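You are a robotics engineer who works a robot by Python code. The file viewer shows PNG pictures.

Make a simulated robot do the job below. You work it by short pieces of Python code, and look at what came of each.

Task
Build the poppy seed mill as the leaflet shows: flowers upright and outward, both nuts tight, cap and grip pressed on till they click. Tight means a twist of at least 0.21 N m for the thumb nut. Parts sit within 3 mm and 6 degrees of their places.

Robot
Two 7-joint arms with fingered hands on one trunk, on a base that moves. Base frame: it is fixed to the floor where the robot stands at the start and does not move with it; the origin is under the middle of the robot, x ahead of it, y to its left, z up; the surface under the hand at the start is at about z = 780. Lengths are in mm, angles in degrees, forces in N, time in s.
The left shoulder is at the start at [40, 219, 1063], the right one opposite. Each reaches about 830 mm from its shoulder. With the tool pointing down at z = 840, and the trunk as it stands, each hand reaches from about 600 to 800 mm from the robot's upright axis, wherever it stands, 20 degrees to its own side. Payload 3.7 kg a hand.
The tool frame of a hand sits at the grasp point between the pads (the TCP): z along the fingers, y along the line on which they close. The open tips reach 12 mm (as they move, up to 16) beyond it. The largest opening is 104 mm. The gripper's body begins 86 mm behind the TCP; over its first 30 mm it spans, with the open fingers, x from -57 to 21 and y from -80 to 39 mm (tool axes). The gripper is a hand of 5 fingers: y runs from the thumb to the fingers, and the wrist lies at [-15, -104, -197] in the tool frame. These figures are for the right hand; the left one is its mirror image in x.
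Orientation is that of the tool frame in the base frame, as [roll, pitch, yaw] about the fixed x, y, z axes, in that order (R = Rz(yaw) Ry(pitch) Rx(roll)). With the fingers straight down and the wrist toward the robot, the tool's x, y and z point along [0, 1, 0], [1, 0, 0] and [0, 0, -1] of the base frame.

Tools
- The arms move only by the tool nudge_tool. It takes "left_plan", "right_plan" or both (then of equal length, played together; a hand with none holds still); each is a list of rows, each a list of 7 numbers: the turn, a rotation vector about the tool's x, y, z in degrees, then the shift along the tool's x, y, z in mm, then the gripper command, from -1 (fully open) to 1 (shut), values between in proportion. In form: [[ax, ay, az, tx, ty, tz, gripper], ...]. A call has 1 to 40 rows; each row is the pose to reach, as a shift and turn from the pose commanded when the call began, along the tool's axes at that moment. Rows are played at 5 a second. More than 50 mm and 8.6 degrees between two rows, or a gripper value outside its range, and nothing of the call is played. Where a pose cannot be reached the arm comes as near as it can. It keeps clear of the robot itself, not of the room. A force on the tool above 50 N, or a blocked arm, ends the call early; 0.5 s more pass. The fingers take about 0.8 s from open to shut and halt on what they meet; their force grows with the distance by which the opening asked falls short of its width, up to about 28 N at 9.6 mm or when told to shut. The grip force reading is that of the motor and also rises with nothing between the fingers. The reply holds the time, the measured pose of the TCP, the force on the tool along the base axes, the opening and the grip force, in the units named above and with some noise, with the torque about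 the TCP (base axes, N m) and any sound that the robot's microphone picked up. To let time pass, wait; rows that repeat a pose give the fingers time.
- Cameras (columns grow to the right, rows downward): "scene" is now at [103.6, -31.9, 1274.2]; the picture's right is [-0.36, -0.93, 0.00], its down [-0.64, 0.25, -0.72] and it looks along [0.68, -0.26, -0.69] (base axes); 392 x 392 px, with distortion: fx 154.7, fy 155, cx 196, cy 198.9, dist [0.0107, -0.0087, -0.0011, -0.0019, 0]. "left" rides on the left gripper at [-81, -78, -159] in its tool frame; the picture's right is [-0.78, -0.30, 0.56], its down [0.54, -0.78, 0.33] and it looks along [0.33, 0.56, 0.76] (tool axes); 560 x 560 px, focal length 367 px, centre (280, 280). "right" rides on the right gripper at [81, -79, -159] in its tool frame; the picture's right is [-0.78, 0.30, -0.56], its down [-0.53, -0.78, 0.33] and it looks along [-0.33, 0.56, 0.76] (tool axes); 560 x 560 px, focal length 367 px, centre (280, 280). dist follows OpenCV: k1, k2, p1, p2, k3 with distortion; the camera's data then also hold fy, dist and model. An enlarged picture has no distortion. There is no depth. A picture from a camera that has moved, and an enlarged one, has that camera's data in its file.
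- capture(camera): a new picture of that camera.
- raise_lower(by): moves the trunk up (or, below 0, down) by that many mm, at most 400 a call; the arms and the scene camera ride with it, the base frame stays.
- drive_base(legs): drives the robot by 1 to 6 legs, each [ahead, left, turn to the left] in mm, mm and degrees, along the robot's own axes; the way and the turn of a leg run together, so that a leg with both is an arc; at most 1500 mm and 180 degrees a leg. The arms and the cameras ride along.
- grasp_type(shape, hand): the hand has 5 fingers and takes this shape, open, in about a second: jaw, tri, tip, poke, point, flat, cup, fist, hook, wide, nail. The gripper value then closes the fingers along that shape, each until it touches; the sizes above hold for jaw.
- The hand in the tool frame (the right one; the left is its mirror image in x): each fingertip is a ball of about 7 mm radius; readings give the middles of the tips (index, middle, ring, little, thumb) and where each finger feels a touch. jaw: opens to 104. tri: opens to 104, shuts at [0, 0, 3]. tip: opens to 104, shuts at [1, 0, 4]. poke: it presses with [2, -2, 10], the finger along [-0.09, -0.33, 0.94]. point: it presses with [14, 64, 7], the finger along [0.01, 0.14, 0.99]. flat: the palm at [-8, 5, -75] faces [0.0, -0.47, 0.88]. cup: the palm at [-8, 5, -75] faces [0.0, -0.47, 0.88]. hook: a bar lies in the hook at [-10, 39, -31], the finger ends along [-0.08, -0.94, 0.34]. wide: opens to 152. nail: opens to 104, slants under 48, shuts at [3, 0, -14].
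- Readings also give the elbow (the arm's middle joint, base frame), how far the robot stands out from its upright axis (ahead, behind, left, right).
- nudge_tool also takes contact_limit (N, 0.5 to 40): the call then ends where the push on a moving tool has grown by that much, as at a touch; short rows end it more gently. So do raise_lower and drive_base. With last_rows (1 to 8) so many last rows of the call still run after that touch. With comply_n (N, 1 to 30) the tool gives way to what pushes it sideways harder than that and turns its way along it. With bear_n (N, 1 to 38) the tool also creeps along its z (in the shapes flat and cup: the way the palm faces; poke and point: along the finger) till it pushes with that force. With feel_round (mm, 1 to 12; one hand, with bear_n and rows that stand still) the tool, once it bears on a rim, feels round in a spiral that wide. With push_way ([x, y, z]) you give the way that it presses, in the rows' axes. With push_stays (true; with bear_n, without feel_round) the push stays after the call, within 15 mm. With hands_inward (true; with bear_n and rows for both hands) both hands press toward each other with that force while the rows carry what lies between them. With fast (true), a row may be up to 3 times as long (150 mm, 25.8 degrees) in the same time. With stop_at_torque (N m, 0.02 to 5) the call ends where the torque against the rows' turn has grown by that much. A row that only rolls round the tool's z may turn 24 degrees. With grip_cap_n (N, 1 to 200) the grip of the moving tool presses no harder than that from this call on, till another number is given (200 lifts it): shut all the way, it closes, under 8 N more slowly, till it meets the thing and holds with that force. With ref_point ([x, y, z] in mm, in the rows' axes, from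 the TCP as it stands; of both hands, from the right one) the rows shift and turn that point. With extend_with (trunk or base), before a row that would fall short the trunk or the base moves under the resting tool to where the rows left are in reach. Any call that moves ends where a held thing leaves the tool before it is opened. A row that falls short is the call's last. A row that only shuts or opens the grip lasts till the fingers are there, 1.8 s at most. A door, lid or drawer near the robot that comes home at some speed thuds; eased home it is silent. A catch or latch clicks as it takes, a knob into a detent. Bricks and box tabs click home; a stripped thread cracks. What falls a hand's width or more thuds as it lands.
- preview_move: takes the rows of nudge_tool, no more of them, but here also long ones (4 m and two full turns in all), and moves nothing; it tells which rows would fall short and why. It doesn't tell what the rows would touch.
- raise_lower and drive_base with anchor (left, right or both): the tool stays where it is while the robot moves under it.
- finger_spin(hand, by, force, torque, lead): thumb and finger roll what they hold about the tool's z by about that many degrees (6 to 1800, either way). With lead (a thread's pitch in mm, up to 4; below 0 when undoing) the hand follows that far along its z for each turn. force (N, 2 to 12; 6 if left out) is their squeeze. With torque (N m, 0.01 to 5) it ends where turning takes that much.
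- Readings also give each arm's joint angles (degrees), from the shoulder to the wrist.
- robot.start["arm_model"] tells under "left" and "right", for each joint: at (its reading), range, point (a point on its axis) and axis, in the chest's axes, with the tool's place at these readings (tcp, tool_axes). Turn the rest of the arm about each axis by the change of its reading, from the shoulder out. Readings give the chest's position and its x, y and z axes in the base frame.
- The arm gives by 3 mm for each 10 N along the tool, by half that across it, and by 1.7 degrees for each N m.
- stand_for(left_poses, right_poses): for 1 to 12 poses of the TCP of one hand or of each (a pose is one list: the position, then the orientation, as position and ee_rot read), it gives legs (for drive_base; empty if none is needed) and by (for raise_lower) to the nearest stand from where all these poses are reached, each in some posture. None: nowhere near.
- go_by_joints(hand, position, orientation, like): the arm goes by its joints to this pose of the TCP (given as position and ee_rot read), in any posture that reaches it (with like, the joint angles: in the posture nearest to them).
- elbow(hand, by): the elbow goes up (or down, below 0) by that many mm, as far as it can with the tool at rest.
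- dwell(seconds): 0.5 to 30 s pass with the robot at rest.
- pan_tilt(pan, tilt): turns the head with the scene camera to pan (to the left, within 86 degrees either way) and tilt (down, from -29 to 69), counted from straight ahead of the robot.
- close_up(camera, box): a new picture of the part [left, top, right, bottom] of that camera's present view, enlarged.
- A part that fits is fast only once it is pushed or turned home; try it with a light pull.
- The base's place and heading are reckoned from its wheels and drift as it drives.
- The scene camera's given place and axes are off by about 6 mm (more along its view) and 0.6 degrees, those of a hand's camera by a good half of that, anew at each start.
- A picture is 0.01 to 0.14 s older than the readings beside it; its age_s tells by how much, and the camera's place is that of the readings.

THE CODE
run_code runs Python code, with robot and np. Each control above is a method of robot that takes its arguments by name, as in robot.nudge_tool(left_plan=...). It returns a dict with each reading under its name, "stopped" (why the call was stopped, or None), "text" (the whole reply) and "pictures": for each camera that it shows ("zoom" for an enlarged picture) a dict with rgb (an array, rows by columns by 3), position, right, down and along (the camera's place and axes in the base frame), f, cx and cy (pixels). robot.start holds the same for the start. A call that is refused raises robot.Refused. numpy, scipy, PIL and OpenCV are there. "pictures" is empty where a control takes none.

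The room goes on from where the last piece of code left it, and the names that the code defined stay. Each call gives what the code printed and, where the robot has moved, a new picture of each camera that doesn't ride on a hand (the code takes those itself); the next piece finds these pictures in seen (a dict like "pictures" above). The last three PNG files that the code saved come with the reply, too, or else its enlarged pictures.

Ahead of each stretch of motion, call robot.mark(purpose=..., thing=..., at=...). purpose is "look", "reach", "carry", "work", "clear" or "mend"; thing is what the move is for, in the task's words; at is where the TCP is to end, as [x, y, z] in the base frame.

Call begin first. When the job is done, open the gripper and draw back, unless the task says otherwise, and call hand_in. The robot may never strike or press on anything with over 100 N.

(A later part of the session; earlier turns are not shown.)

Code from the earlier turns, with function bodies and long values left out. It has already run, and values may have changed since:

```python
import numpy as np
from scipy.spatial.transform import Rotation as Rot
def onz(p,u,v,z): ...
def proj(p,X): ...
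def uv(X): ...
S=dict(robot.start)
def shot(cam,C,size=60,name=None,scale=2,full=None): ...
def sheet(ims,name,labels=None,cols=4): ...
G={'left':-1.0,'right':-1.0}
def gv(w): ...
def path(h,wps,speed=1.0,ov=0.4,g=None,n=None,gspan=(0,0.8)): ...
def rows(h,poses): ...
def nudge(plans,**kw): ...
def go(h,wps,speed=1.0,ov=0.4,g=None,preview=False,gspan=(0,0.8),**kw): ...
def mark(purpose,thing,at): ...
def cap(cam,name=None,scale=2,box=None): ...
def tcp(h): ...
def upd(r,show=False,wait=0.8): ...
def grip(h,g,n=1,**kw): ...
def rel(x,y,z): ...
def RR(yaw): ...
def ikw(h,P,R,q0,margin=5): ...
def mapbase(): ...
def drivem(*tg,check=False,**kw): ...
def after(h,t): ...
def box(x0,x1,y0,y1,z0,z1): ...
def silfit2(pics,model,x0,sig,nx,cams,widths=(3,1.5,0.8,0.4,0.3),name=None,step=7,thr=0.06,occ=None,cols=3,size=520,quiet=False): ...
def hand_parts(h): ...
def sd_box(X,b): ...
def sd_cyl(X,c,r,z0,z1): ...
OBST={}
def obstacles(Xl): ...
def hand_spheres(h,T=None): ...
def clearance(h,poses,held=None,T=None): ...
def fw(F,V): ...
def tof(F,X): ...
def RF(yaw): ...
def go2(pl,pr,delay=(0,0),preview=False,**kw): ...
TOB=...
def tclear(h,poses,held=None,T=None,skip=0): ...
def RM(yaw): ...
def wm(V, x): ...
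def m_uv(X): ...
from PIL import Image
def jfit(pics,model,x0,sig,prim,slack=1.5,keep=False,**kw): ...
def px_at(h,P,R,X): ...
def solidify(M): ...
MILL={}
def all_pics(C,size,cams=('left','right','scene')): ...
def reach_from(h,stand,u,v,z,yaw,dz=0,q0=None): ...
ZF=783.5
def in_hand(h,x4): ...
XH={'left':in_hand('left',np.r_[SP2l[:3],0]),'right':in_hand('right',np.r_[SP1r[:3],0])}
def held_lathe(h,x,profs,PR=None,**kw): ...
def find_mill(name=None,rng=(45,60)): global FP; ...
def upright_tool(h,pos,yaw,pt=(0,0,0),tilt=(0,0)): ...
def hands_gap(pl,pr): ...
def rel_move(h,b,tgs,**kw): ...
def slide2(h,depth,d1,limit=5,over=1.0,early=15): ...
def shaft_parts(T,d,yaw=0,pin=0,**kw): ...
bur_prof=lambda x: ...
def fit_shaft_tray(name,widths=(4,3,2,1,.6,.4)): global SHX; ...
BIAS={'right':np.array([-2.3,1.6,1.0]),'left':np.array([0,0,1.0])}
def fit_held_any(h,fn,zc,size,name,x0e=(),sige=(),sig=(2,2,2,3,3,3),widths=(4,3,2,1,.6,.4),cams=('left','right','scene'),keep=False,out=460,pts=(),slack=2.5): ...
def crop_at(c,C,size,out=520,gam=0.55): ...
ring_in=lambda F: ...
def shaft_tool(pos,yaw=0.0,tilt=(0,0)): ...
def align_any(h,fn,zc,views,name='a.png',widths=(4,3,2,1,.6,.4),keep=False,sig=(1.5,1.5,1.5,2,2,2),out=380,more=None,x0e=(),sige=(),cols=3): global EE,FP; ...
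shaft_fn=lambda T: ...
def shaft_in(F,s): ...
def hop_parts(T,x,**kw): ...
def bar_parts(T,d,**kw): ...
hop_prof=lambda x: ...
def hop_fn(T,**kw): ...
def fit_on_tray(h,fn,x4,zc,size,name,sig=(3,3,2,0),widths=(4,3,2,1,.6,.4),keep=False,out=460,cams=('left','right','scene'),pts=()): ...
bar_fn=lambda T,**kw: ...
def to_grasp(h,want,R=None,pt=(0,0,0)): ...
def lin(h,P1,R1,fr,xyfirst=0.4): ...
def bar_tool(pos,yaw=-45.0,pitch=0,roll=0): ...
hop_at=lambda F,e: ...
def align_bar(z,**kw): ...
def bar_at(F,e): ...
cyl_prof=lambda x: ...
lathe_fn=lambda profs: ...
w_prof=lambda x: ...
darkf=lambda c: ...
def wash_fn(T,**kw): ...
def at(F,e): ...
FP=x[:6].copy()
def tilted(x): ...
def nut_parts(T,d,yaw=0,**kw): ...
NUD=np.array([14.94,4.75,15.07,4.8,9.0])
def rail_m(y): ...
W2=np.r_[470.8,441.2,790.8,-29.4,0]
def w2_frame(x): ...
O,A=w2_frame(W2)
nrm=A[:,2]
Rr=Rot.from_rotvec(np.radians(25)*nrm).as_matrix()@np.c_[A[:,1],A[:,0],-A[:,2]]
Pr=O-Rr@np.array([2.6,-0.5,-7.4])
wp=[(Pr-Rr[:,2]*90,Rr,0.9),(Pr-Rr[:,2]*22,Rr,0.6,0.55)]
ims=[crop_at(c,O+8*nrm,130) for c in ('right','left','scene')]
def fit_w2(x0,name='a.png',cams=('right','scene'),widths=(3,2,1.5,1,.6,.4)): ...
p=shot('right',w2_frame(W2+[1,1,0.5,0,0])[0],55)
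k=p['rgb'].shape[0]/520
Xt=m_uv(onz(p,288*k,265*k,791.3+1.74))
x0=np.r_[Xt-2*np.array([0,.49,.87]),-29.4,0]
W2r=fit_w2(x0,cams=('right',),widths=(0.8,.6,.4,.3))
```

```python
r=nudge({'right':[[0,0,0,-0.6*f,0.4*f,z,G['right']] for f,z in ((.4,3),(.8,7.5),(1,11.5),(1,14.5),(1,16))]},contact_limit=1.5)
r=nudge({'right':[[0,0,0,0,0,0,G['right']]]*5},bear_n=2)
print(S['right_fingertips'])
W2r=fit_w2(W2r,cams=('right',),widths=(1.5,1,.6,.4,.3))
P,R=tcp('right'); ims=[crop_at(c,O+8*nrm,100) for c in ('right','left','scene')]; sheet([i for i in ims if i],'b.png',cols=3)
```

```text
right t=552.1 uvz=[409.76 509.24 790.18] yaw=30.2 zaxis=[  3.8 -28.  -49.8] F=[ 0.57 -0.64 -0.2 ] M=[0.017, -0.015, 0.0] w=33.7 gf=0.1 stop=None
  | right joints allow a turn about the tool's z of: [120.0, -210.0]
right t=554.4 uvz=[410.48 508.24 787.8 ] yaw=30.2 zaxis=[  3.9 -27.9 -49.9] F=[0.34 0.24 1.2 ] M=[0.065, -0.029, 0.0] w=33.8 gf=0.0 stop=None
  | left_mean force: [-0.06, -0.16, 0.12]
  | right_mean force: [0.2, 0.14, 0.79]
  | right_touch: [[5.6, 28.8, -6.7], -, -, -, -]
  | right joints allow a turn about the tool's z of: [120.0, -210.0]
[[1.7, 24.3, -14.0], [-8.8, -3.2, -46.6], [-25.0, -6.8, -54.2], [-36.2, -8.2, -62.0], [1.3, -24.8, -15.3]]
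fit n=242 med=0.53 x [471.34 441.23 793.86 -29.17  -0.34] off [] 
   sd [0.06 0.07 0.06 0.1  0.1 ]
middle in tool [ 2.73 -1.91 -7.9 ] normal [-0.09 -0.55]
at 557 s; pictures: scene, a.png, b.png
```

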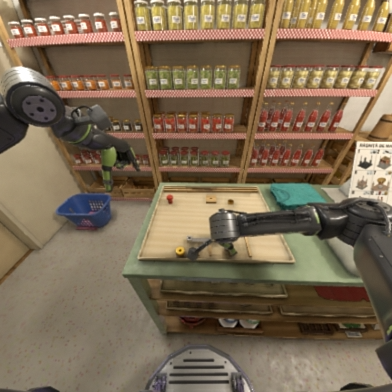

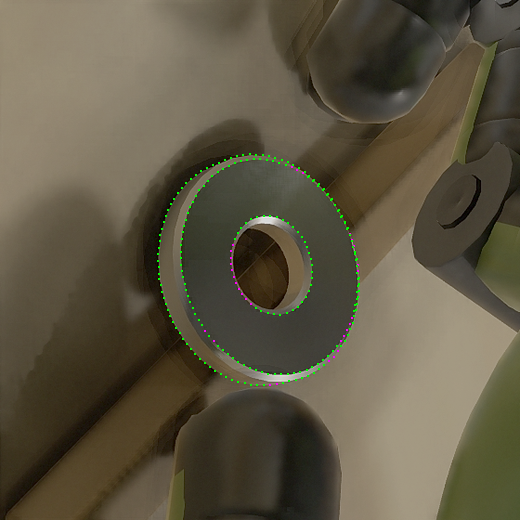

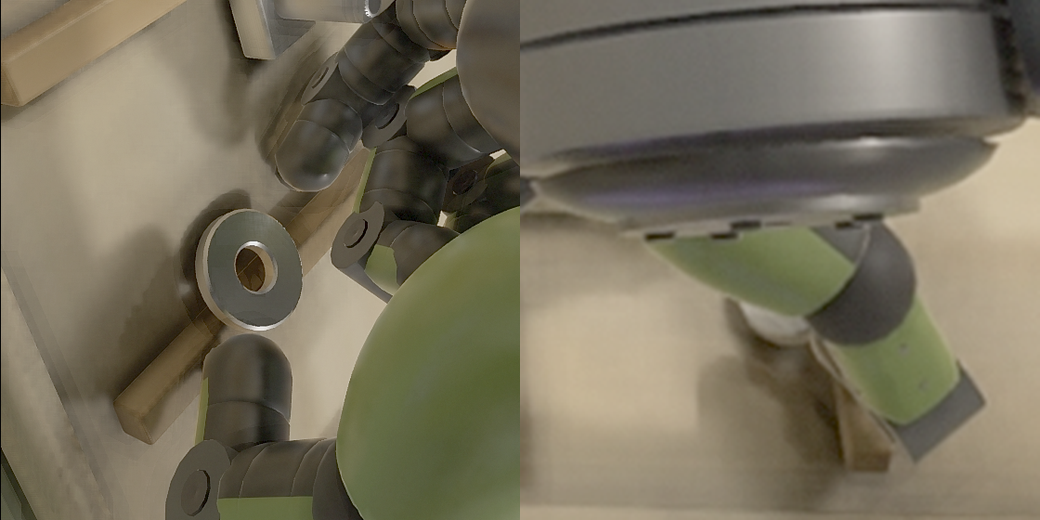

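```python
r=nudge({'right':[[0,0,0,0.5,-0.8,-0.3,1]]*3},grip_cap_n=5)
print(S['right_fingertips'])
P,R=tcp('right'); ims=[crop_at('right',P+10*nrm,70)]
ok=r.get('right_touch') and r['right_touch'][0] and r['right_touch'][4] and S['right_grip_width']>12
if ok:
    mark('carry','washer',P+32*nrm)
    r=nudge({'right':[[0,0,0,0,0,-z,1] for z in (4,12,20,28,34)]})
    print(S['right_fingertips']); P,R=tcp('right'); ims+=[crop_at(c,P+10*nrm,70) for c in ('right','scene')]
sheet([i for i in ims if i],'b.png',cols=3)
```

```text
right t=560.8 uvz=[409.23 507.62 787.09] yaw=30.2 zaxis=[  3.8 -28.  -49.9] F=[0.31 0.87 1.5 ] M=[0.028, 0.011, 0.0] w=16.6 gf=5.2 stop=None
  | left_mean force: [-0.26, -0.12, 0.02]
  | right_mean force: [0.42, 0.32, 1.87]
  | right_touch: [[1.2, 10.3, -9.3], -, -, -, [0.3, -11.7, -8.0]]
  | right joints allow a turn about the tool's z of: [120.0, -210.0]
[[3.1, 14.4, -14.4], [-9.6, -3.9, -54.8], [-25.9, -6.3, -62.4], [-37.1, -6.7, -67.8], [3.0, -17.7, -15.1]]
right t=563.3 uvz=[407.3  523.56 817.3 ] yaw=30.2 zaxis=[  3.8 -28.  -49.8] F=[ 0.29  0.65 -0.9 ] M=[0.048, -0.014, -0.01] w=16.6 gf=4.9 stop=None
  | right_touch: [[-0.9, 10.6, -7.7], -, -, -, [-1.4, -10.8, -7.1]]
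  | right joints allow a turn about the tool's z of: [130.0, -210.0]
[[3.0, 15.9, -12.3], [-9.2, -2.6, -56.5], [-25.0, -5.9, -64.0], [-36.7, -6.1, -69.8], [1.7, -17.2, -14.5]]
at 565 s; pictures: scene, b.png
```

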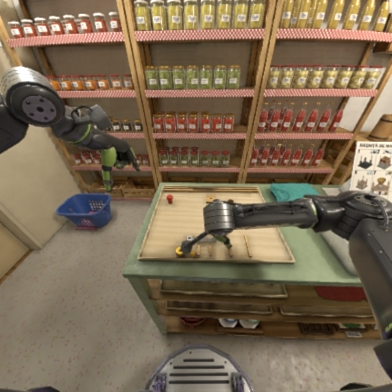

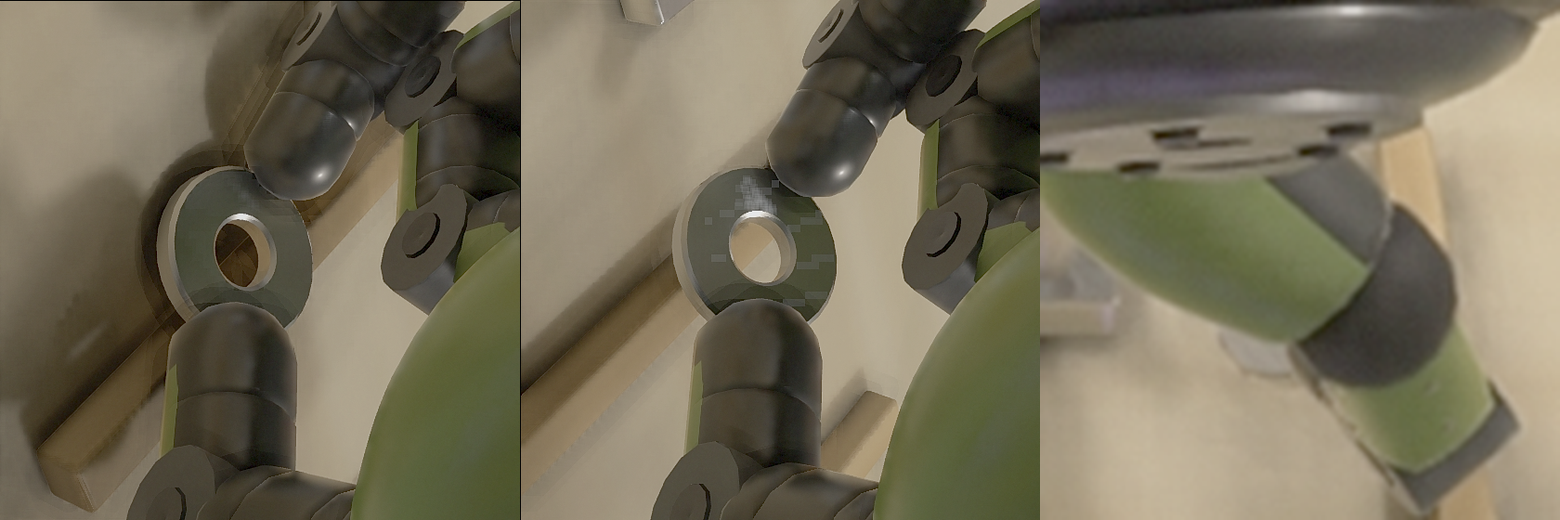

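```python
_=fit_held_any('right',lambda T,e:wash_fn(T),(0,0,2),50,'b.png',sig=(1,1,1,5,5,0),cams=('right',),widths=(1.5,1,.6,.4,.3))
P,R=tcp('right'); Pcr=rel(465,-235,1020)
pr=path('right',[(P+[0,0,60],R,0.7),(Pcr,RR(30),0.7,0.6)])
NUT2=np.r_[445,605.5,ZF,0]; Rl=RM(-70); Pl=wm([[0,0,14.5]],NUT2)[0]
pl=path('left',[(Pl+[0,0,90],Rl),(Pl+[0,0,24],Rl,0.6,0.55)],g=gv(44))
dl=6; print('gap',hands_gap([tcp('left')+(0,)]*dl+pl,pr),len(pl),len(pr)); go2(pl+[(Pl,Rl,0)],pr,delay=(dl,0),preview=True)
tip_tips=lambda h,w:[[0,w/2+7,3.6]]+[[(1 if h=='right' else -1)*x_,y_,z_] for x_,y_,z_ in ((-8.8,-3.8,-46),(-25,-7,-55.5),(-36,-8.3,-62))]+[[0,-w/2-7.3,2.7]]
tclear('left',pl+[(Pl,Rl)],T=tip_tips('left',44))
mark('reach','thumb nut',Pl)
r=go2(pl,pr,delay=(dl,0))
_=fit_held_any('right',lambda T,e:wash_fn(T),(0,0,2),50,'b.png',sig=(1,1,1,5,5,0),cams=('right',),widths=(1.5,1,.6,.4,.3))
ims=[crop_at(c,Pl,80) for c in ('left','right','scene')]; sheet([i for i in ims if i],'a.png',cols=3)
```

```text
fit n=193 med=0.60 x [-0.44  2.43  0.73 -8.12 -2.31  0.  ] off [] 
   sd [0.06 0.06 0.1  0.15 0.11 0.  ]
right in hand [ 2.    0.49 -5.19] axis in tool (deg) [8.21 0.79] in room [-7.45 34.04] yaw 9.6
gap 162.0 13 13
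20 every row is in reach
clearance {('hand', 'cap'): (4.7, 14), ('hand', 'nut2'): (5.3, 14), ('hand', 'rim'): (4.4, 14), ('hand', 'floor'): (3.4, 14), ('hand', 'crank'): (22.7, 14)}
left t=573.0 uvz=[356.84 671.83 820.93] yaw=-61.7 zaxis=[ -0.1   0.1 -57.3] F=[-0.83  0.21  0.3 ] M=[0.032, 0.001, 0.02] w=44.8 gf=0.1 stop=None
right t=573.0 uvz=[ 467.51  387.97 1019.24] yaw=40.3 zaxis=[  0.3   0.1 -57.3] F=[-0.83  0.21  1.  ] M=[0.028, 0.011, 0.0] w=16.0 gf=5.2 stop=None
  | right_touch: [[-1.3, 9.8, -7.2], -, -, -, [-0.1, -11.5, -6.4]]
  | left joints allow a turn about the tool's z of: [180.0, -150.0]
  | right joints allow a turn about the tool's z of: [170.0, -130.0]
fit n=198 med=0.77 x [ 0.28 -0.35  0.55 -2.97 -2.12  0.  ] off [] 
   sd [0.06 0.06 0.1  0.18 0.13 0.  ]
right in hand [ 2.16  0.16 -4.66] axis in tool (deg) [11.75  0.12] in room [-7.82  9.  ] yaw 15.7
at 573 s; pictures: scene, b.png, a.png
```

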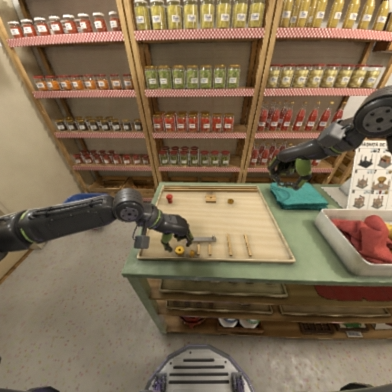

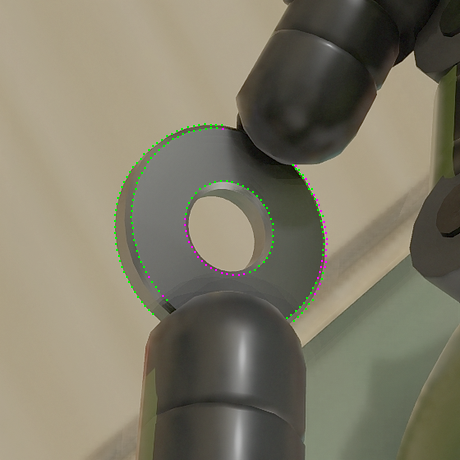

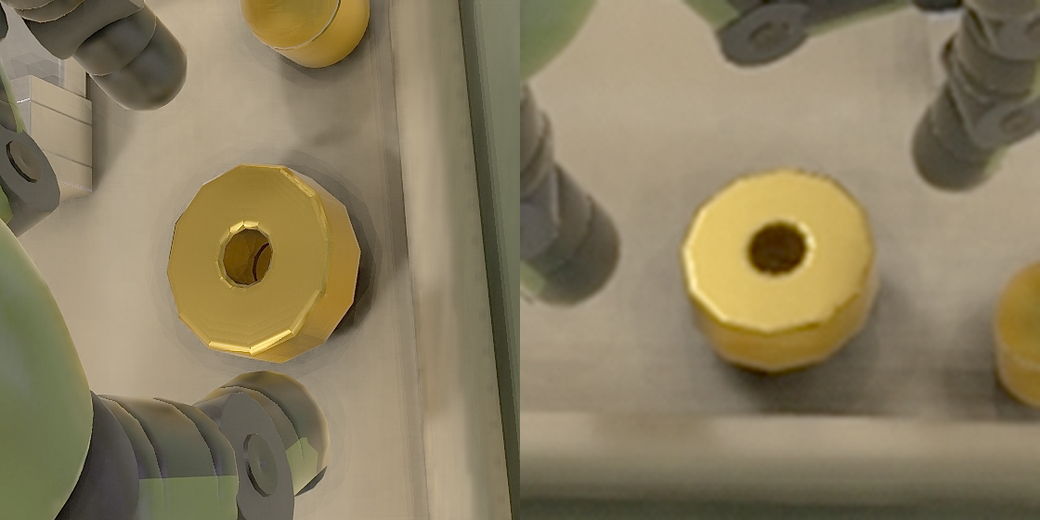

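```python
nut_fn=lambda T,**kw:nut_parts(T,NUD,**kw)[:2]
p=shot('left',Pl,60); 
pc=shot('left',Pl,80); cc=proj(pc,Pl)[0]; hw=40*pc['f']/((Pl-pc['position'])@pc['along'])
Xt=m_uv(onz(pc,cc[0]-hw+246/520*2*hw,cc[1]-hw+256/520*2*hw,ZF+15.07)); print(Xt)
res=[]
HP=hand_parts('left'); pics=[p]
for y0 in (0,10,20):
    xx=silfit2(pics,lambda x:solidify(nut_fn(lambda V:wm(V,x))+HP),np.r_[Xt[:2],ZF,y0],np.array([2,2,1,8.]),4,[],widths=(1,.7,.5,.3),name='a.png',size=520); res.append(xx)
```

```text
[447.14 604.68 798.57]
fit n=163 med=0.57 x [446.17 605.17 785.6    1.25] off [] 
   sd [0.06 0.03 0.11 0.24]
fit n=164 med=0.46 x [446.12 605.19 785.68   1.32] off [] 
   sd [0.06 0.03 0.11 0.23]
fit n=162 med=0.69 x [445.99 605.26 785.89  29.93] off [] 
   sd [0.08 0.04 0.13 0.29]
at 573 s; pictures: a.png
```

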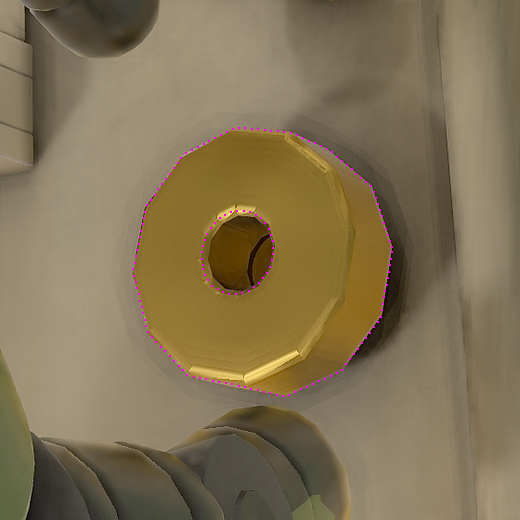

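```python
print(res[1], NUD, G, XH)
print(tcp('left'), tcp('right'))
p=cap('left'); 
from PIL import Image
Image.fromarray(p['rgb']).save('l.png')
```

```text
[446.12 605.19 785.68   1.32] [14.94  4.75 15.07  4.8   9.  ] {'left': 0.15384615384615374, 'right': 1.0} {'left': array([  -0.84,   -0.39,   15.44, -156.05,  -81.05,   -5.28]), 'right': array([  2.16,   0.16,  -4.66,  91.28, 143.2 ,   9.61])}
(array([575.21, 497.82, 820.93]), array([[ 0.99,  0.12, -0.  ],
       [ 0.12, -0.99,  0.  ],
       [-0.  , -0.  , -1.  ]])) (array([ 576.  ,  193.15, 1019.24]), array([[-0.33,  0.94,  0.01],
       [ 0.94,  0.33, -0.  ],
       [-0.  ,  0.01, -1.  ]]))
at 573 s; pictures: l.png
```

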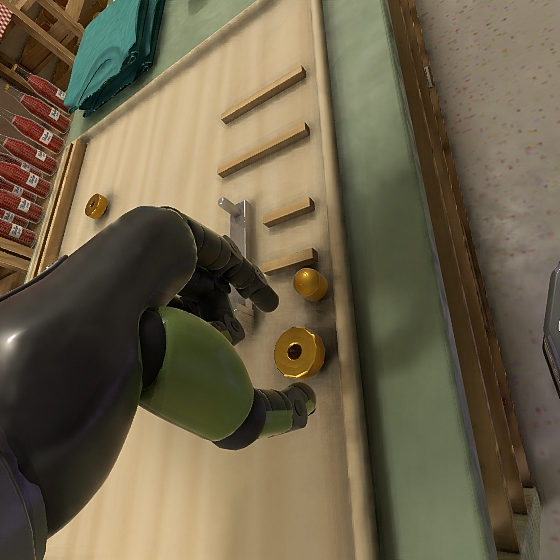

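```python
print(TOB, list(MILL), FP)
x=fit_on_tray('left',nut_fn,res[1],(0,0,10),60,'n2.png',sig=(1.5,1.5,1,3),widths=(2,1.5,1,.6,.4),cams=('left',))
print(x)
```

```text
{'shaft': <function <lambda> at 0x7fe229e41e40>, 'floor': <function <lambda> at 0x7fe229dfca40>, 'rack': <function <lambda> at 0x7fe22a311940>, 'gripknob': <function <lambda> at 0x7fe22a3109a0>, 'crank': <function <lambda> at 0x7fe229d1a200>, 'nut2': <function <lambda> at 0x7fe229d1a340>, 'cap': <function <lambda> at 0x7fe229d1a0c0>, 'rim': <function <lambda> at 0x7fe229d1b560>} ['spBR', 'spFL', 'burr', 'hopper', 'bar', 'shaft', 'wBR', 'collar'] [ 759.36 -567.44  794.7     6.77    0.01    0.09]
fit n=167 med=0.46 x [446.1  605.19 785.71   1.34] off [] 
   sd [0.08 0.04 0.13 0.29]
left origin in tool [ 1.26  0.84 35.21] x axis in tool 18.7
[446.1  605.19 785.71   1.34]
at 573 s; pictures: n2.png
```

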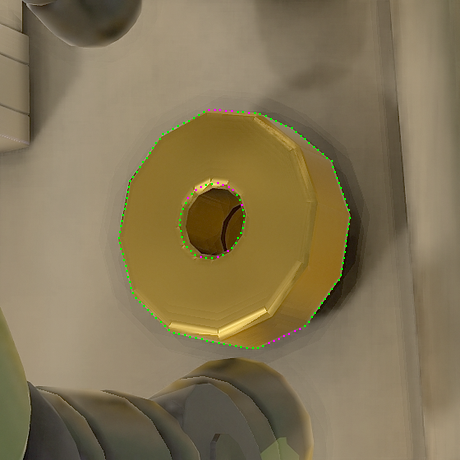

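```python
print(S['left_fingertips'])
Pg,Rg=to_grasp('left',(-0.2,0,13.8),RM(-73.7))
ps=lin('left',Pg,Rg,(0.35,0.7,0.92,1.0))
tclear('left',ps,T=np.array(S['left_fingertips']))
mark('reach','thumb nut',Pg)
nudge({'left':rows('left',ps)},contact_limit=4)
x=fit_on_tray('left',nut_fn,x,(0,0,10),75,'n2.png',sig=(1.5,1.5,1,3),widths=(3,2,1.5,1,.6,.4),cams=('left',))
print(S['left_fingertips'])
```

```text
[[0.2, 29.0, 4.4], [7.7, -4.8, -46.0], [24.8, -7.4, -55.1], [35.9, -7.6, -60.7], [0.1, -29.5, 2.7]]
clearance {('hand', 'floor'): (4.1, 4), ('hand', 'crank'): (23.7, 4), ('hand', 'nut2'): (4.7, 3), ('hand', 'cap'): (3.8, 4), ('hand', 'rim'): (7.9, 4)}
left t=574.4 uvz=[356.99 671.5  799.53] yaw=-65.4 zaxis=[  0.2   0.1 -57.3] F=[ 0.6  -0.73 -1.  ] M=[0.021, 0.029, 0.03] w=44.8 gf=0.0 stop=None
  | right_touch: [[-1.5, 10.1, -7.1], -, -, -, [0.7, -11.5, -6.8]]
  | left joints allow a turn about the tool's z of: [170.0, -150.0]
fit n=134 med=0.33 x [445.   605.31 785.6    1.49] off [] 
   sd [0.08 0.04 0.12 0.31]
left origin in tool [ 0.19 -0.09 13.93] x axis in tool 14.8
[[0.2, 29.0, 4.4], [7.7, -4.8, -46.0], [24.8, -7.4, -55.1], [35.9, -7.6, -60.7], [0.1, -29.5, 2.7]]
at 574 s; pictures: scene, n2.png
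```

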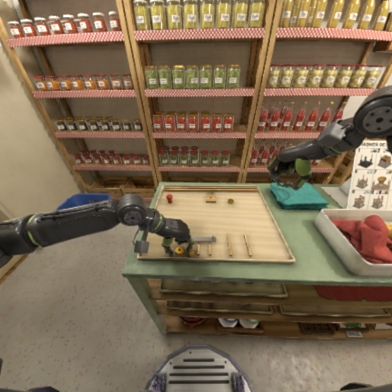

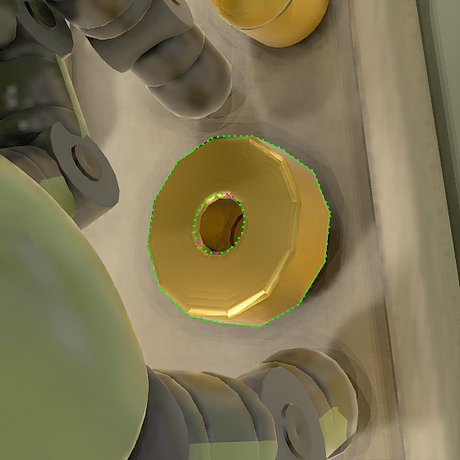

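```python
mark('reach','thumb nut',tcp('left')[0])
grip('left',1.0,grip_cap_n=8)
fit_held_any('left',lambda T,e:nut_fn(T),(0,0,10),75,'n2.png',sig=(1.5,1.5,1,3,3,3),widths=(3,2,1.5,1,.6,.4),cams=('left',))
```

```text
left t=576.1 uvz=[356.94 671.58 799.32] yaw=-65.4 zaxis=[  0.2   0.1 -57.3] F=[-0.14 -0.48 -0.1 ] M=[-0.007, 0.019, 0.01] w=24.8 gf=8.7 stop=None
  | left_mean force: [-0.12, -0.06, -0.12]
  | left_touch: [[-0.1, 13.1, 4.2], -, -, -, [0.3, -14.8, 2.8]]
  | right_mean force: [0.08, 0.0, 0.11]
  | right_touch: [[-0.9, 9.9, -7.7], -, -, -, [0.0, -11.8, -6.8]]
  | left joints allow a turn about the tool's z of: [170.0, -150.0]
  tips [[-0.4, 18.0, 3.7], [8.5, -4.1, -51.7], [25.0, -7.0, -60.3], [34.5, -7.5, -66.1], [0.4, -20.1, 3.4]]
fit n=95 med=0.42 x [ 0.43 -1.25  0.06 -1.69 -0.04 -2.3 ] off [] 
   sd [0.11 0.12 0.22 0.36 0.28 0.45]
left in hand [ 0.55 -1.05 13.99] axis in tool (deg) [ 0.65 -1.7 ] in room [-0.28  1.67] yaw 7.5
at 576 s; pictures: scene, n2.png
```

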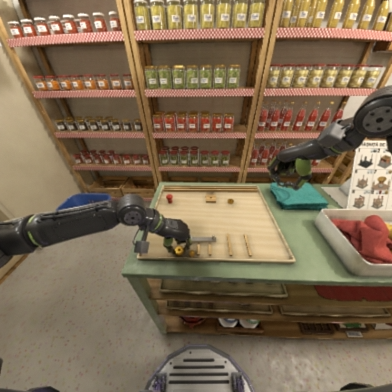

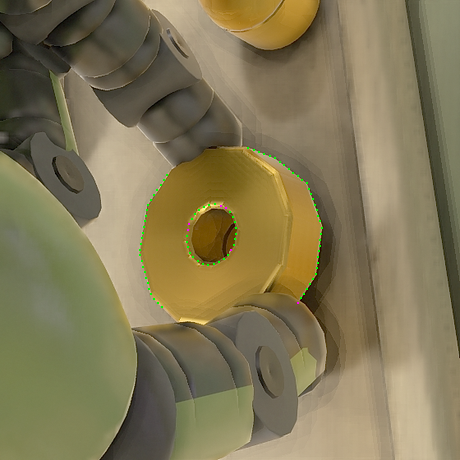

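```python
P,R=tcp('left'); Pc=rel(480,230,1050)
wps=[(P+[0,0,45],R,0.6,0.4),(Pc,RR(-30),1.0,0.45)]
ps=path('left',wps); tclear('left',ps,T=np.array(S['left_fingertips']))
go('left',wps,preview=True)
mark('carry','thumb nut',Pc)
go('left',wps)
fit_held_any('left',lambda T,e:nut_fn(T),(0,0,10),75,'n2.png',sig=(1.5,1.5,1,3,3,3),widths=(3,2,1.5,1,.6,.4),cams=('left',))
fit_held_any('right',lambda T,e:wash_fn(T),(0,0,2),50,'w2.png',sig=(1,1,1,5,5,0),cams=('right',),widths=(1.5,1,.6,.4,.3))
```

```text
clearance {('hand', 'floor'): (8.1, 1), ('hand', 'crank'): (29.7, 1), ('hand', 'nut2'): (-4.2, 1), ('hand', 'cap'): (6.9, 1), ('hand', 'rim'): (9.7, 1)}
12 every row is in reach
left fingertips at the last pose, as now bent (base frame): [[694.0, 636.0, 1048.0], [683.0, 657.0, 1104.0], [692.0, 671.0, 1111.0], [698.0, 680.0, 1117.0], [666.0, 661.0, 1049.0]]
left t=579.8 uvz=[ 402.82  848.85 1050.22] yaw=-19.6 zaxis=[ -0.2  -0.3 -57.3] F=[ 0.44  0.81 -1.5 ] M=[-0.037, -0.014, 0.03] w=24.4 gf=7.7 stop=None
  | left_touch: [[-0.3, 13.5, 4.5], -, -, -, [0.2, -14.9, 3.3]]
  | right_touch: [[-0.8, 10.3, -8.5], -, -, -, [-1.1, -11.9, -7.0]]
  | left joints allow a turn about the tool's z of: [90.0, -150.0]
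fit n=95 med=0.39 x [ 0.22  0.24  0.06  0.69  0.38 -0.44] off [] 
   sd [0.11 0.12 0.23 0.37 0.29 0.46]
left in hand [ 0.74 -0.94 14.05] axis in tool (deg) [ 0.81 -0.93] in room [-0.4   1.33] yaw 52.9
fit n=198 med=0.80 x [-0.19 -0.07  0.04 -1.69 -1.15  0.  ] off [] 
   sd [0.06 0.06 0.11 0.19 0.15 0.  ]
right in hand [ 1.91  0.1  -4.63] axis in tool (deg) [13.72 -0.21] in room [-9.21 10.3 ] yaw 16.0
at 580 s; pictures: scene, n2.png, w2.png
```

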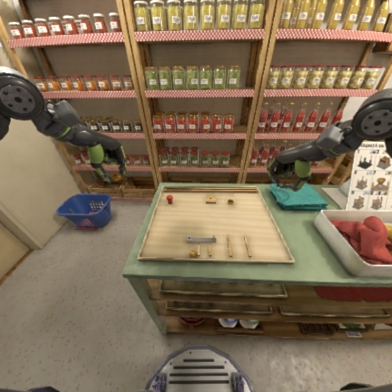

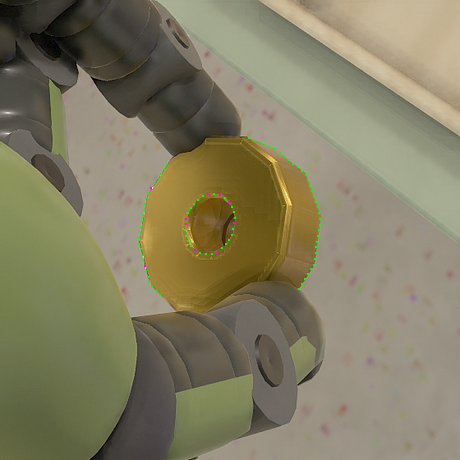

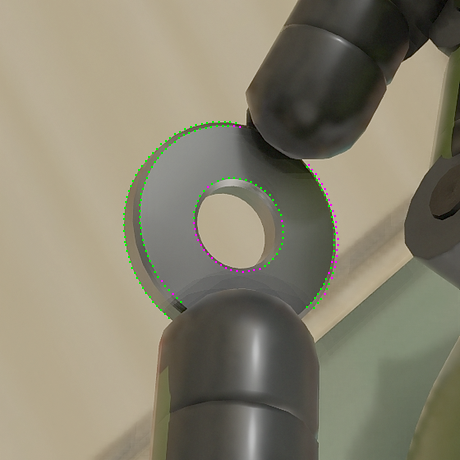

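```python
q=fw(FP,[-63.2,63.2,180]); print(FP, mapbase())
uu=759.36-63.2*np.cos(np.radians(6.77))-63.2*np.sin(np.radians(6.77)); vv=-567.44-63.2*np.sin(np.radians(6.77))+63.2*np.cos(np.radians(6.77))
print(uu,vv)
for st in ((35,-520,3),(30,-540,5)):
    for h,yws in (('right',(20,35,50)),('left',(-10,-25,-40))):
        for yw in yws: print(st,h,yw,reach_from(h,st,uu,vv,985,yw))
print(robot.start['arm_model']['left'][0] if isinstance(robot.start['arm_model']['left'],list) else robot.start['arm_model']['left'])
drivem((30,-530,4),check=True)
print(OBST)
```

```text
[ 759.36 -567.44  794.7     6.77    0.01    0.09] [ 40.75 527.38   2.06]
689.1503992205322 -512.130941443668
(35, -520, 3) right 20 ([98.0, 11.0, -76.0, 57.0, 70.0, -74.0, 29.0], np.float64(0.0))
(35, -520, 3) right 35 ([96.0, 12.0, -73.0, 53.0, 78.0, -72.0, 9.0], np.float64(0.0))
(35, -520, 3) right 50 ([96.0, 10.0, -70.0, 45.0, 87.0, -73.0, -13.0], np.float64(0.0))
(35, -520, 3) left -10 ([103.0, 2.0, -87.0, 49.0, 76.0, -71.0, 37.0], np.float64(0.0))
(35, -520, 3) left -25 ([101.0, 3.0, -84.0, 47.0, 83.0, -67.0, 17.0], np.float64(0.0))
(35, -520, 3) left -40 ([100.0, 2.0, -80.0, 40.0, 92.0, -68.0, -5.0], np.float64(0.0))
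(30, -540, 5) right 20 ([98.0, 11.0, -76.0, 56.0, 69.0, -75.0, 30.0], np.float64(0.0))
(30, -540, 5) right 35 ([97.0, 11.0, -73.0, 52.0, 77.0, -72.0, 10.0], np.float64(0.0))
(30, -540, 5) right 50 ([96.0, 10.0, -70.0, 44.0, 87.0, -72.0, -12.0], np.float64(0.0))
(30, -540, 5) left -10 ([103.0, 0.0, -86.0, 45.0, 77.0, -70.0, 33.0], np.float64(0.0))
(30, -540, 5) left -25 ([101.0, 2.0, -83.0, 42.0, 85.0, -67.0, 13.0], np.float64(0.0))
(30, -540, 5) left -40 ([100.0, -0.0, -79.0, 34.0, 93.0, -68.0, -11.0], np.float64(0.0))
{'at': [93.46, 33.0, -44.31, 91.38, 60.32, -113.37, 40.72], 'range': [[-66.0, 170.0], [-23.0, 147.0], [-147.0, 147.0], [2.0, 144.0], [-164.0, 164.0], [-115.0, 115.0], [-172.0, 172.0]], 'point': [[37.9, 151.3, 0.6], [37.9, 219.8, 0.5], [117.5, 271.6, 5.5], [310.1, 380.8, 31.8], [356.5, 335.4, 102.2], [419.2, 216.2, 248.9], [452.4, 216.2, 205.1]], 'axis': [[0.0, -1.0, 0.0006], [-0.0624, 0.0006, 0.9981], [-0.837, -0.5447, -0.052], [0.4326, -0.6005, -0.6725], [-0.3148, 0.5984, -0.7368], [-0.5198, -0.7582, -0.3936], [-0.6041, 0.0005, 0.7969]], 'slides': [False, False, False, False, False, False, False], 'tcp': [524.2, 201.1, 52.0], 'tool_axes': [[0.0, 1.0, -0.0006], [1.0, 0.0, 0.0029], [0.0029, -0.0006, -1.0]]}
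legs [[-66.7, -1055.4, 1.9]] umax 41
{'strip': <function <lambda> at 0x7fe22a2bb9c0>, 'rear': <function <lambda> at 0x7fe229dfea20>, 'leftp': <function <lambda> at 0x7fe229dfcae0>, 'rightp': <function <lambda> at 0x7fe22a313100>, 'plate': <function <lambda> at 0x7fe229c5f2e0>, 'ring': <function <lambda> at 0x7fe229e8dc60>, 'spacers': <function <lambda> at 0x7fe229c854e0>, 'burr': <function <lambda> at 0x7fe229c5ede0>, 'shaft': <function <lambda> at 0x7fe229c6e520>, 'hopper': <function <lambda> at 0x7fe229ca54e0>, 'bar': <function <lambda> at 0x7fe229d2ade0>, 'collar': <function <lambda> at 0x7fe229ebf2e0>}
at 580 s; pictures: none, as the robot has not moved
```

```python
tg=(30,-530,4)
mark('carry','washer',after('right',tg))
drivem(tg)
find_mill('m.png'); print(mapbase(),FP)
fit_held_any('right',lambda T,e:wash_fn(T),(0,0,2),50,'w2.png',sig=(1,1,1,5,5,0),cams=('right',),widths=(2,1.5,1,.6,.4,.3))
```

```text
legs [[-66.7, -1055.4, 1.9]] umax 41
-> [  33.34 -489.49    5.16] t 585.7 stopped None
  | left_touch: [[-0.9, 12.6, 3.7], -, -, -, [0.4, -14.3, 2.9]]
  | right_touch: [[0.0, 10.1, -6.9], -, -, -, [-0.8, -12.7, -7.2]]
coarse [ 0.74 -1.   -6.    0.  ]
coarse [ 0.85 -1.    0.5   0.  ]
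fit n=899 med=0.16 x [ 768.02 -544.32  794.3     8.08    0.07    0.18] off [array([ 1.63,  0.94, -0.71])] 
   sd [0.27 0.06 0.17 0.04 0.02 0.04]
base on map [  35.63 -487.67    5.47]
[  35.63 -487.67    5.47] [ 768.02 -544.32  794.3     8.08    0.07    0.18]
fit n=191 med=0.50 x [ 0.34 -0.24  0.08  0.55  0.53  0.  ] off [] 
   sd [0.06 0.06 0.1  0.14 0.13 0.  ]
right in hand [ 2.27 -0.14 -4.55] axis in tool (deg) [13.01  0.05] in room [-9.16  9.41] yaw 19.2
at 586 s; pictures: scene, m.png, w2.png
```

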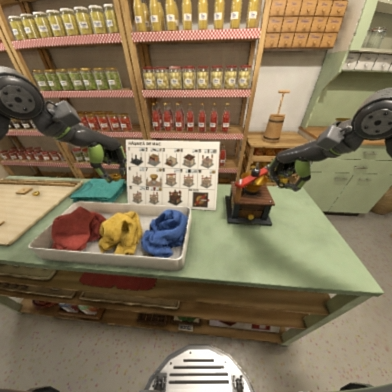

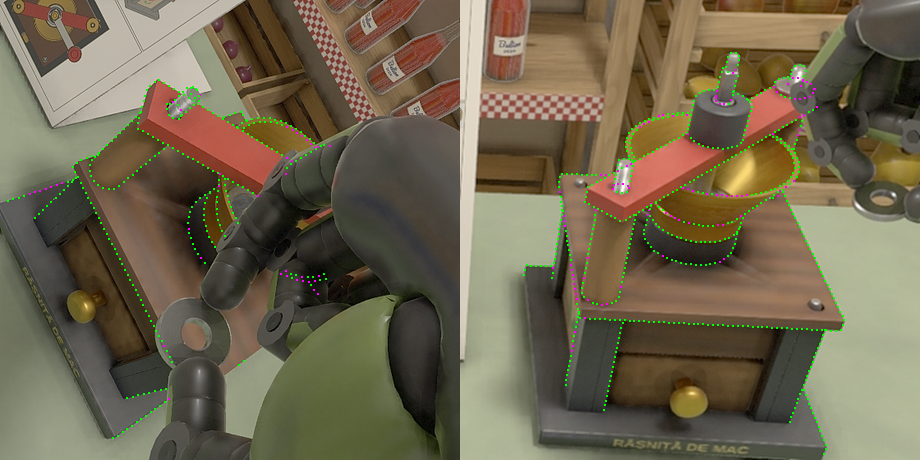

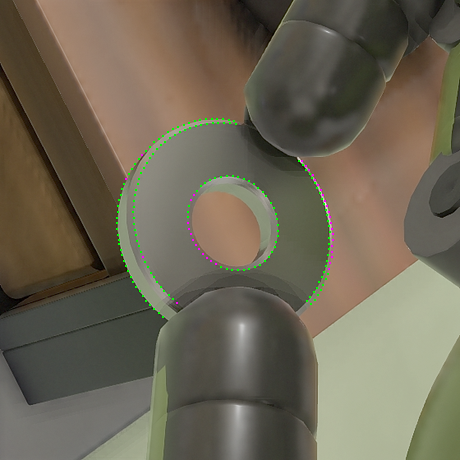

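```python
print(BIAS)
RFL=np.array([-63.2,63.2,0]); RBR=np.array([63.2,-63.2,0])
print(tof(FP,tcp('right')[0][None]),tof(FP,tcp('left')[0][None]))
Ph,Rh=upright_tool('right',RFL+[0,0,197]+np.array(BIAS['right'])*[0,0,0],35)
P,R=tcp('right')
pr=path('right',[(Ph+[0,0,22],Rh,0.8,0.5),(Ph,Rh,0.6,0.6)])
for pos,yw in (((-165,165,235),-35),((-150,180,235),-40),((-175,150,235),-35)):
    Po,Ro=fw(FP,pos),RF(yw)
    pl=path('left',[(Po,Ro,0.8)])
    print(pos,len(pl),len(pr)); hands_gap(pl,pr); print(px_at('left',Po,Ro,fw(FP,[RFL+[0,0,190]])))
    go2(pl,pr,preview=True)
clearance('right',pr,T=np.array(S['right_fingertips']));clearance('left',pl,T=np.array(S['left_fingertips']))
```

```text
{'right': array([-2. ,  1.6,  2.9]), 'left': array([0., 0., 1.])}
[[-158.48  -28.71  223.5 ]] [[-184.77  435.27  254.2 ]]
(-165, 165, 235) 13 8
[[280. 188. 298.]]
13 every row is in reach
(-150, 180, 235) 13 8
[[289. 182. 295.]]
13 every row is in reach
(-175, 150, 235) 14 8
[[264. 202. 303.]]
14 every row is in reach
clearance {('hand', 'rodFL'): (15.1, 8), ('hand', 'shaft'): (19.9, 8), ('hand', 'collar'): (27.6, 8), ('hand', 'bar'): (29.4, 8)}
clearance {}
at 586 s; pictures: scene
```

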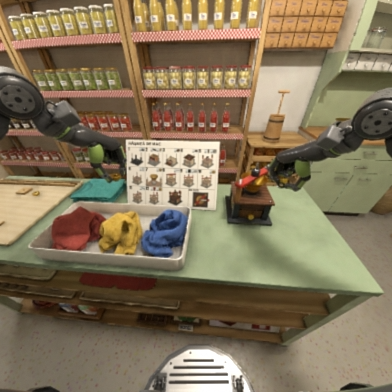

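```python
def clear_at(h,P,R,T=None):
    hs=hand_spheres(h,np.array(S[h+'_fingertips']) if T is None else T); d=obstacles(tof(FP,hs[:,:3]@R.T+P)); return {k:round(float((v-hs[:,3]).min()),1) for k,v in d.items() if (v-hs[:,3]).min()<30}
for yw in (-10,5,20,35,50,65,80):
    Pf,Rf=upright_tool('right',RFL+[0,0,170],yw)
    print(yw,clear_at('right',Pf,Rf), hands_gap([(fw(FP,(-165,165,235)),RF(-35))],[(Pf,Rf)]), ikw('right',Pf,Rf,S['right_joint angles'])[0].round())
print(S['right_fingertips'])
```

```text
-10 {'rodFL': 3.5, 'spacers': 13.2, 'shaft': 28.3, 'hopper': 26.6, 'bar': 2.4, 'collar': 28.1} -6.1 [ 92.  42. -75.  99.  62. -84.  75.]
5 {'rodFL': 3.5, 'spacers': 13.2, 'shaft': 12.1, 'hopper': 28.6, 'bar': 2.4, 'collar': 16.0} 12.9 [ 91.  44. -73.  97.  70. -76.  57.]
20 {'rodFL': 3.5, 'spacers': 13.2, 'shaft': 4.4, 'hopper': 28.6, 'bar': 2.4, 'collar': 9.8} 37.1 [ 89.  45. -71.  91.  80. -71.  36.]
35 {'rodFL': 3.5, 'spacers': 13.2, 'shaft': 10.5, 'hopper': 28.6, 'bar': 2.4, 'collar': 11.7} 62.2 [ 88.  43. -69.  84.  91. -71.  15.]
50 {'rodFL': 3.5, 'spacers': 13.2, 'shaft': 18.3, 'hopper': 28.6, 'bar': 2.5, 'collar': 19.7} 86.4 [ 88.  39. -67.  74. 100. -75.  -6.]
65 {'rodFL': 3.5, 'spacers': 13.2, 'shaft': 25.2, 'hopper': 29.6, 'bar': 2.5, 'collar': 27.4} 96.7 [ 89.  34. -67.  63. 107. -83. -25.]
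80 {'rodFL': 3.5, 'spacers': 13.2, 'hopper': 28.3, 'bar': 2.4} 89.4 [ 91.  27. -67.  49. 111. -93. -43.]
[[2.9, 14.8, -14.3], [-8.9, -2.6, -54.4], [-24.4, -6.3, -62.0], [-36.9, -6.7, -67.0], [2.2, -16.9, -15.6]]
at 586 s; pictures: none, as the robot has not moved
```

```python
Ph,Rh=upright_tool('right',RFL+[0,0,196],50)
pr=path('right',[(Ph+[0,0,22],Rh,0.7,0.5),(Ph,Rh,0.6,0.6)])
Po,Ro=fw(FP,(-150,150,235)),RF(-35)
pl=path('left',[(Po,Ro,0.9)])
print(hands_gap(pl,pr),len(pl),len(pr)); clearance('right',pr); clearance('left',pl)
mark('carry','washer',Ph)
go2(pl,pr)
b=align_any('right',wash_fn,(0,0,3),[(RFL+[0,0,191],55,('left','right')),(np.array([-20,20,150]),230,None)],sig=(.7,.7,.5,2,2,0),widths=(4,3,2,1.5,1,.7,.5,.3))
```

```text
78.9 12 8
clearance {('hand', 'shaft'): (27.0, 8), ('hand', 'rodFL'): (14.2, 8), ('hand', 'bar'): (28.4, 8), ('hand', 'collar'): (32.6, 8), ('hand', 'spacers'): (39.0, 8)}
clearance {}
left t=588.6 uvz=[ 599.54 -417.82 1029.97] yaw=-26.9 zaxis=[ -0.1  -0.  -57.3] F=[-0.18  0.47 -0.5 ] M=[0.013, -0.006, -0.01] w=24.8 gf=7.8 stop=None
right t=588.6 uvz=[ 698.5  -490.42  988.14] yaw=57.9 zaxis=[-11.    7.1 -55.8] F=[-0.14  0.37 -0.6 ] M=[-0.009, -0.004, 0.02] w=15.8 gf=5.3 stop=None
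  | left_touch: [[-0.8, 13.0, 4.2], -, -, -, [-0.2, -15.3, 3.5]]
  | right_touch: [[-0.6, 10.8, -8.2], -, -, -, [-0.4, -11.6, -6.9]]
  | left joints allow a turn about the tool's z of: [90.0, -110.0]
  | right joints allow a turn about the tool's z of: [140.0, -50.0]
fit n=2146 med=0.31 x [ 768.49 -542.82  794.59    8.     -0.08    0.15    0.16    0.53    0.73   -2.14    0.41    0.  ] off [array([-0.77, -1.78, -1.25]), array([-0.92, -1.65,  0.02])] 
   sd [0.03 0.03 0.07 0.01 0.01 0.01 0.04 0.03 0.07 0.07 0.07 0.  ]
right origin [-63.18  62.6  197.75] lean deg [-0.69  1.88] yaw 24.95 extra []
at 589 s; pictures: scene, a.png
```

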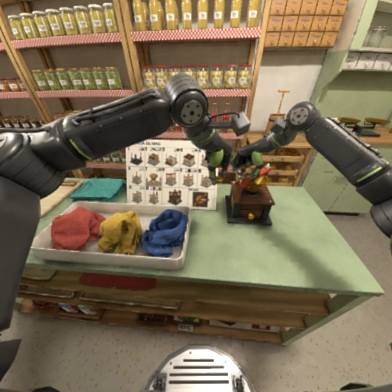

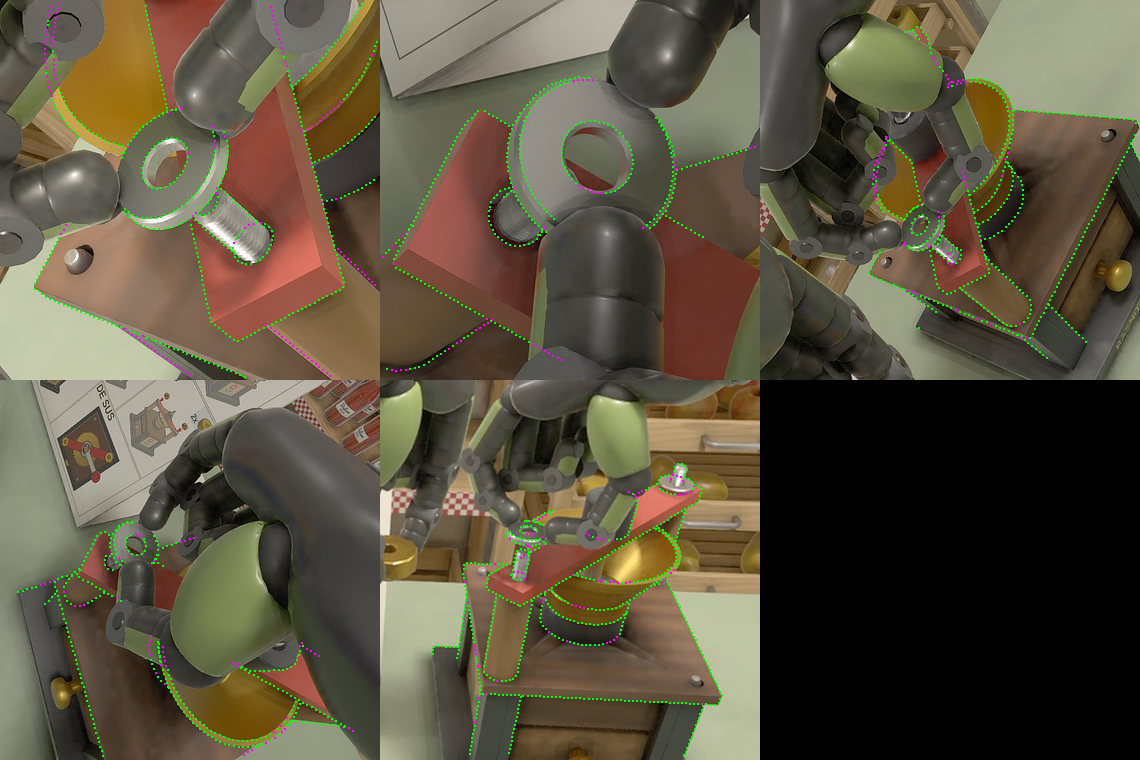

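```python
mark('carry','washer',fw(FP,RFL+[0,0,170]))
rel_move('right',b,[RFL+[0,-0.1,193],RFL+[0,-0.1,188.8]],contact_limit=2)
b=align_any('right',wash_fn,(0,0,3),[(RFL+[0,0,186],55,('left','right')),(np.array([-20,20,150]),230,None)],sig=(.7,.7,.5,2,2,0),widths=(2,1.5,1,.7,.5,.3))
```

```text
right t=589.3 uvz=[ 697.77 -490.29  978.08] yaw=57.9 zaxis=[-11.    7.1 -55.8] F=[-0.34 -0.24 -0.3 ] M=[0.002, 0.022, -0.03] w=15.8 gf=5.1 stop=None
  | left_touch: [[-1.3, 13.2, 3.9], -, -, -, [0.2, -13.5, 3.1]]
  | right_touch: [[0.1, 10.6, -8.1], -, -, -, [-0.5, -11.4, -7.2]]
  | right joints allow a turn about the tool's z of: [140.0, -60.0]
fit n=2019 med=0.32 x [ 768.35 -542.7   794.26    8.08    0.02    0.11    0.06   -0.08   -0.08    0.04   -0.06    0.  ] off [array([-1.07, -1.67, -0.32]), array([-0.79, -1.69,  0.33])] 
   sd [0.04 0.03 0.08 0.01 0.01 0.02 0.04 0.04 0.07 0.08 0.08 0.  ]
right origin [-63.66  62.95 188.04] lean deg [-0.7   1.86] yaw 24.9 extra []
at 589 s; pictures: scene, a.png
```

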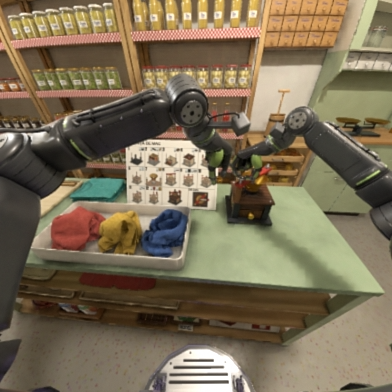

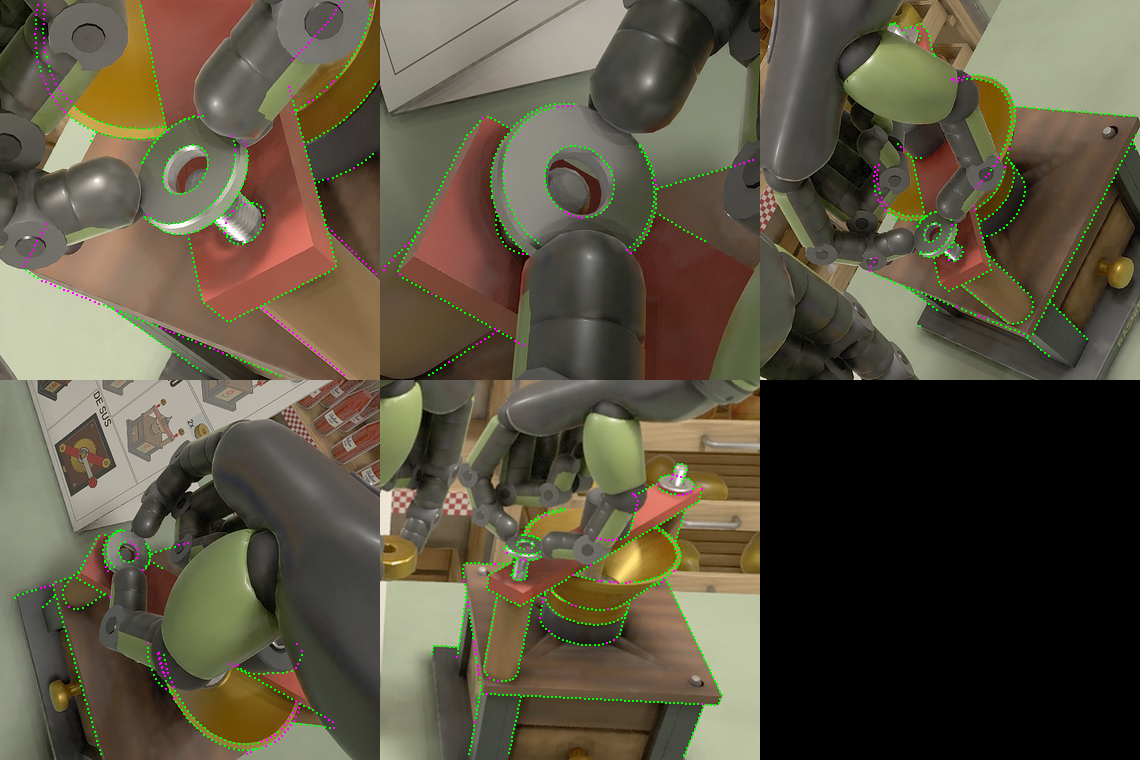

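```python
rel_move('right',b,[RFL+[-0.05,-0.05,z] for z in (186,183,179,175,172,170.6)],contact_limit=1.5)
b=align_any('right',wash_fn,(0,0,3),[(RFL+[0,0,177],55,('left','right')),(np.array([-20,20,150]),230,None)],sig=(.7,.7,.5,2,2,0),widths=(2,1.5,1,.7,.5,.3))
```

```text
right t=591.0 uvz=[ 697.45 -490.51  966.23] yaw=57.9 zaxis=[-11.    7.1 -55.8] F=[ 0.7  -0.16  0.2 ] M=[0.013, -0.006, 0.0] w=15.8 gf=4.7 stop=stopped in row 6 (right hand): the force on the tool changed by as much as was asked; the commanded pose now lies on the row's line, as far along as the tool got
  | left_touch: [[-0.8, 13.2, 4.7], -, -, -, [0.0, -13.7, 2.8]]
  | right_touch: [[0.0, 10.9, -8.2], -, -, -, [-0.4, -10.6, -7.4]]
  | right joints allow a turn about the tool's z of: [140.0, -60.0]
  | stopped in row 6 (right hand): the force on the tool changed by as much as was asked; the commanded pose now lies on the row's line, as far along as the tool got
fit n=1913 med=0.34 x [ 768.28 -542.49  795.61    8.07    0.04    0.05    0.16   -0.06   -0.29   -0.99   -0.92    0.  ] off [array([-1.02, -1.82, -1.56]), array([-0.51, -1.89, -1.02])] 
   sd [0.04 0.03 0.09 0.01 0.01 0.02 0.04 0.04 0.08 0.09 0.1  0.  ]
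right origin [-63.91  62.56 175.2 ] lean deg [-1.88  2.45] yaw 24.94 extra []
at 591 s; pictures: scene, a.png
```

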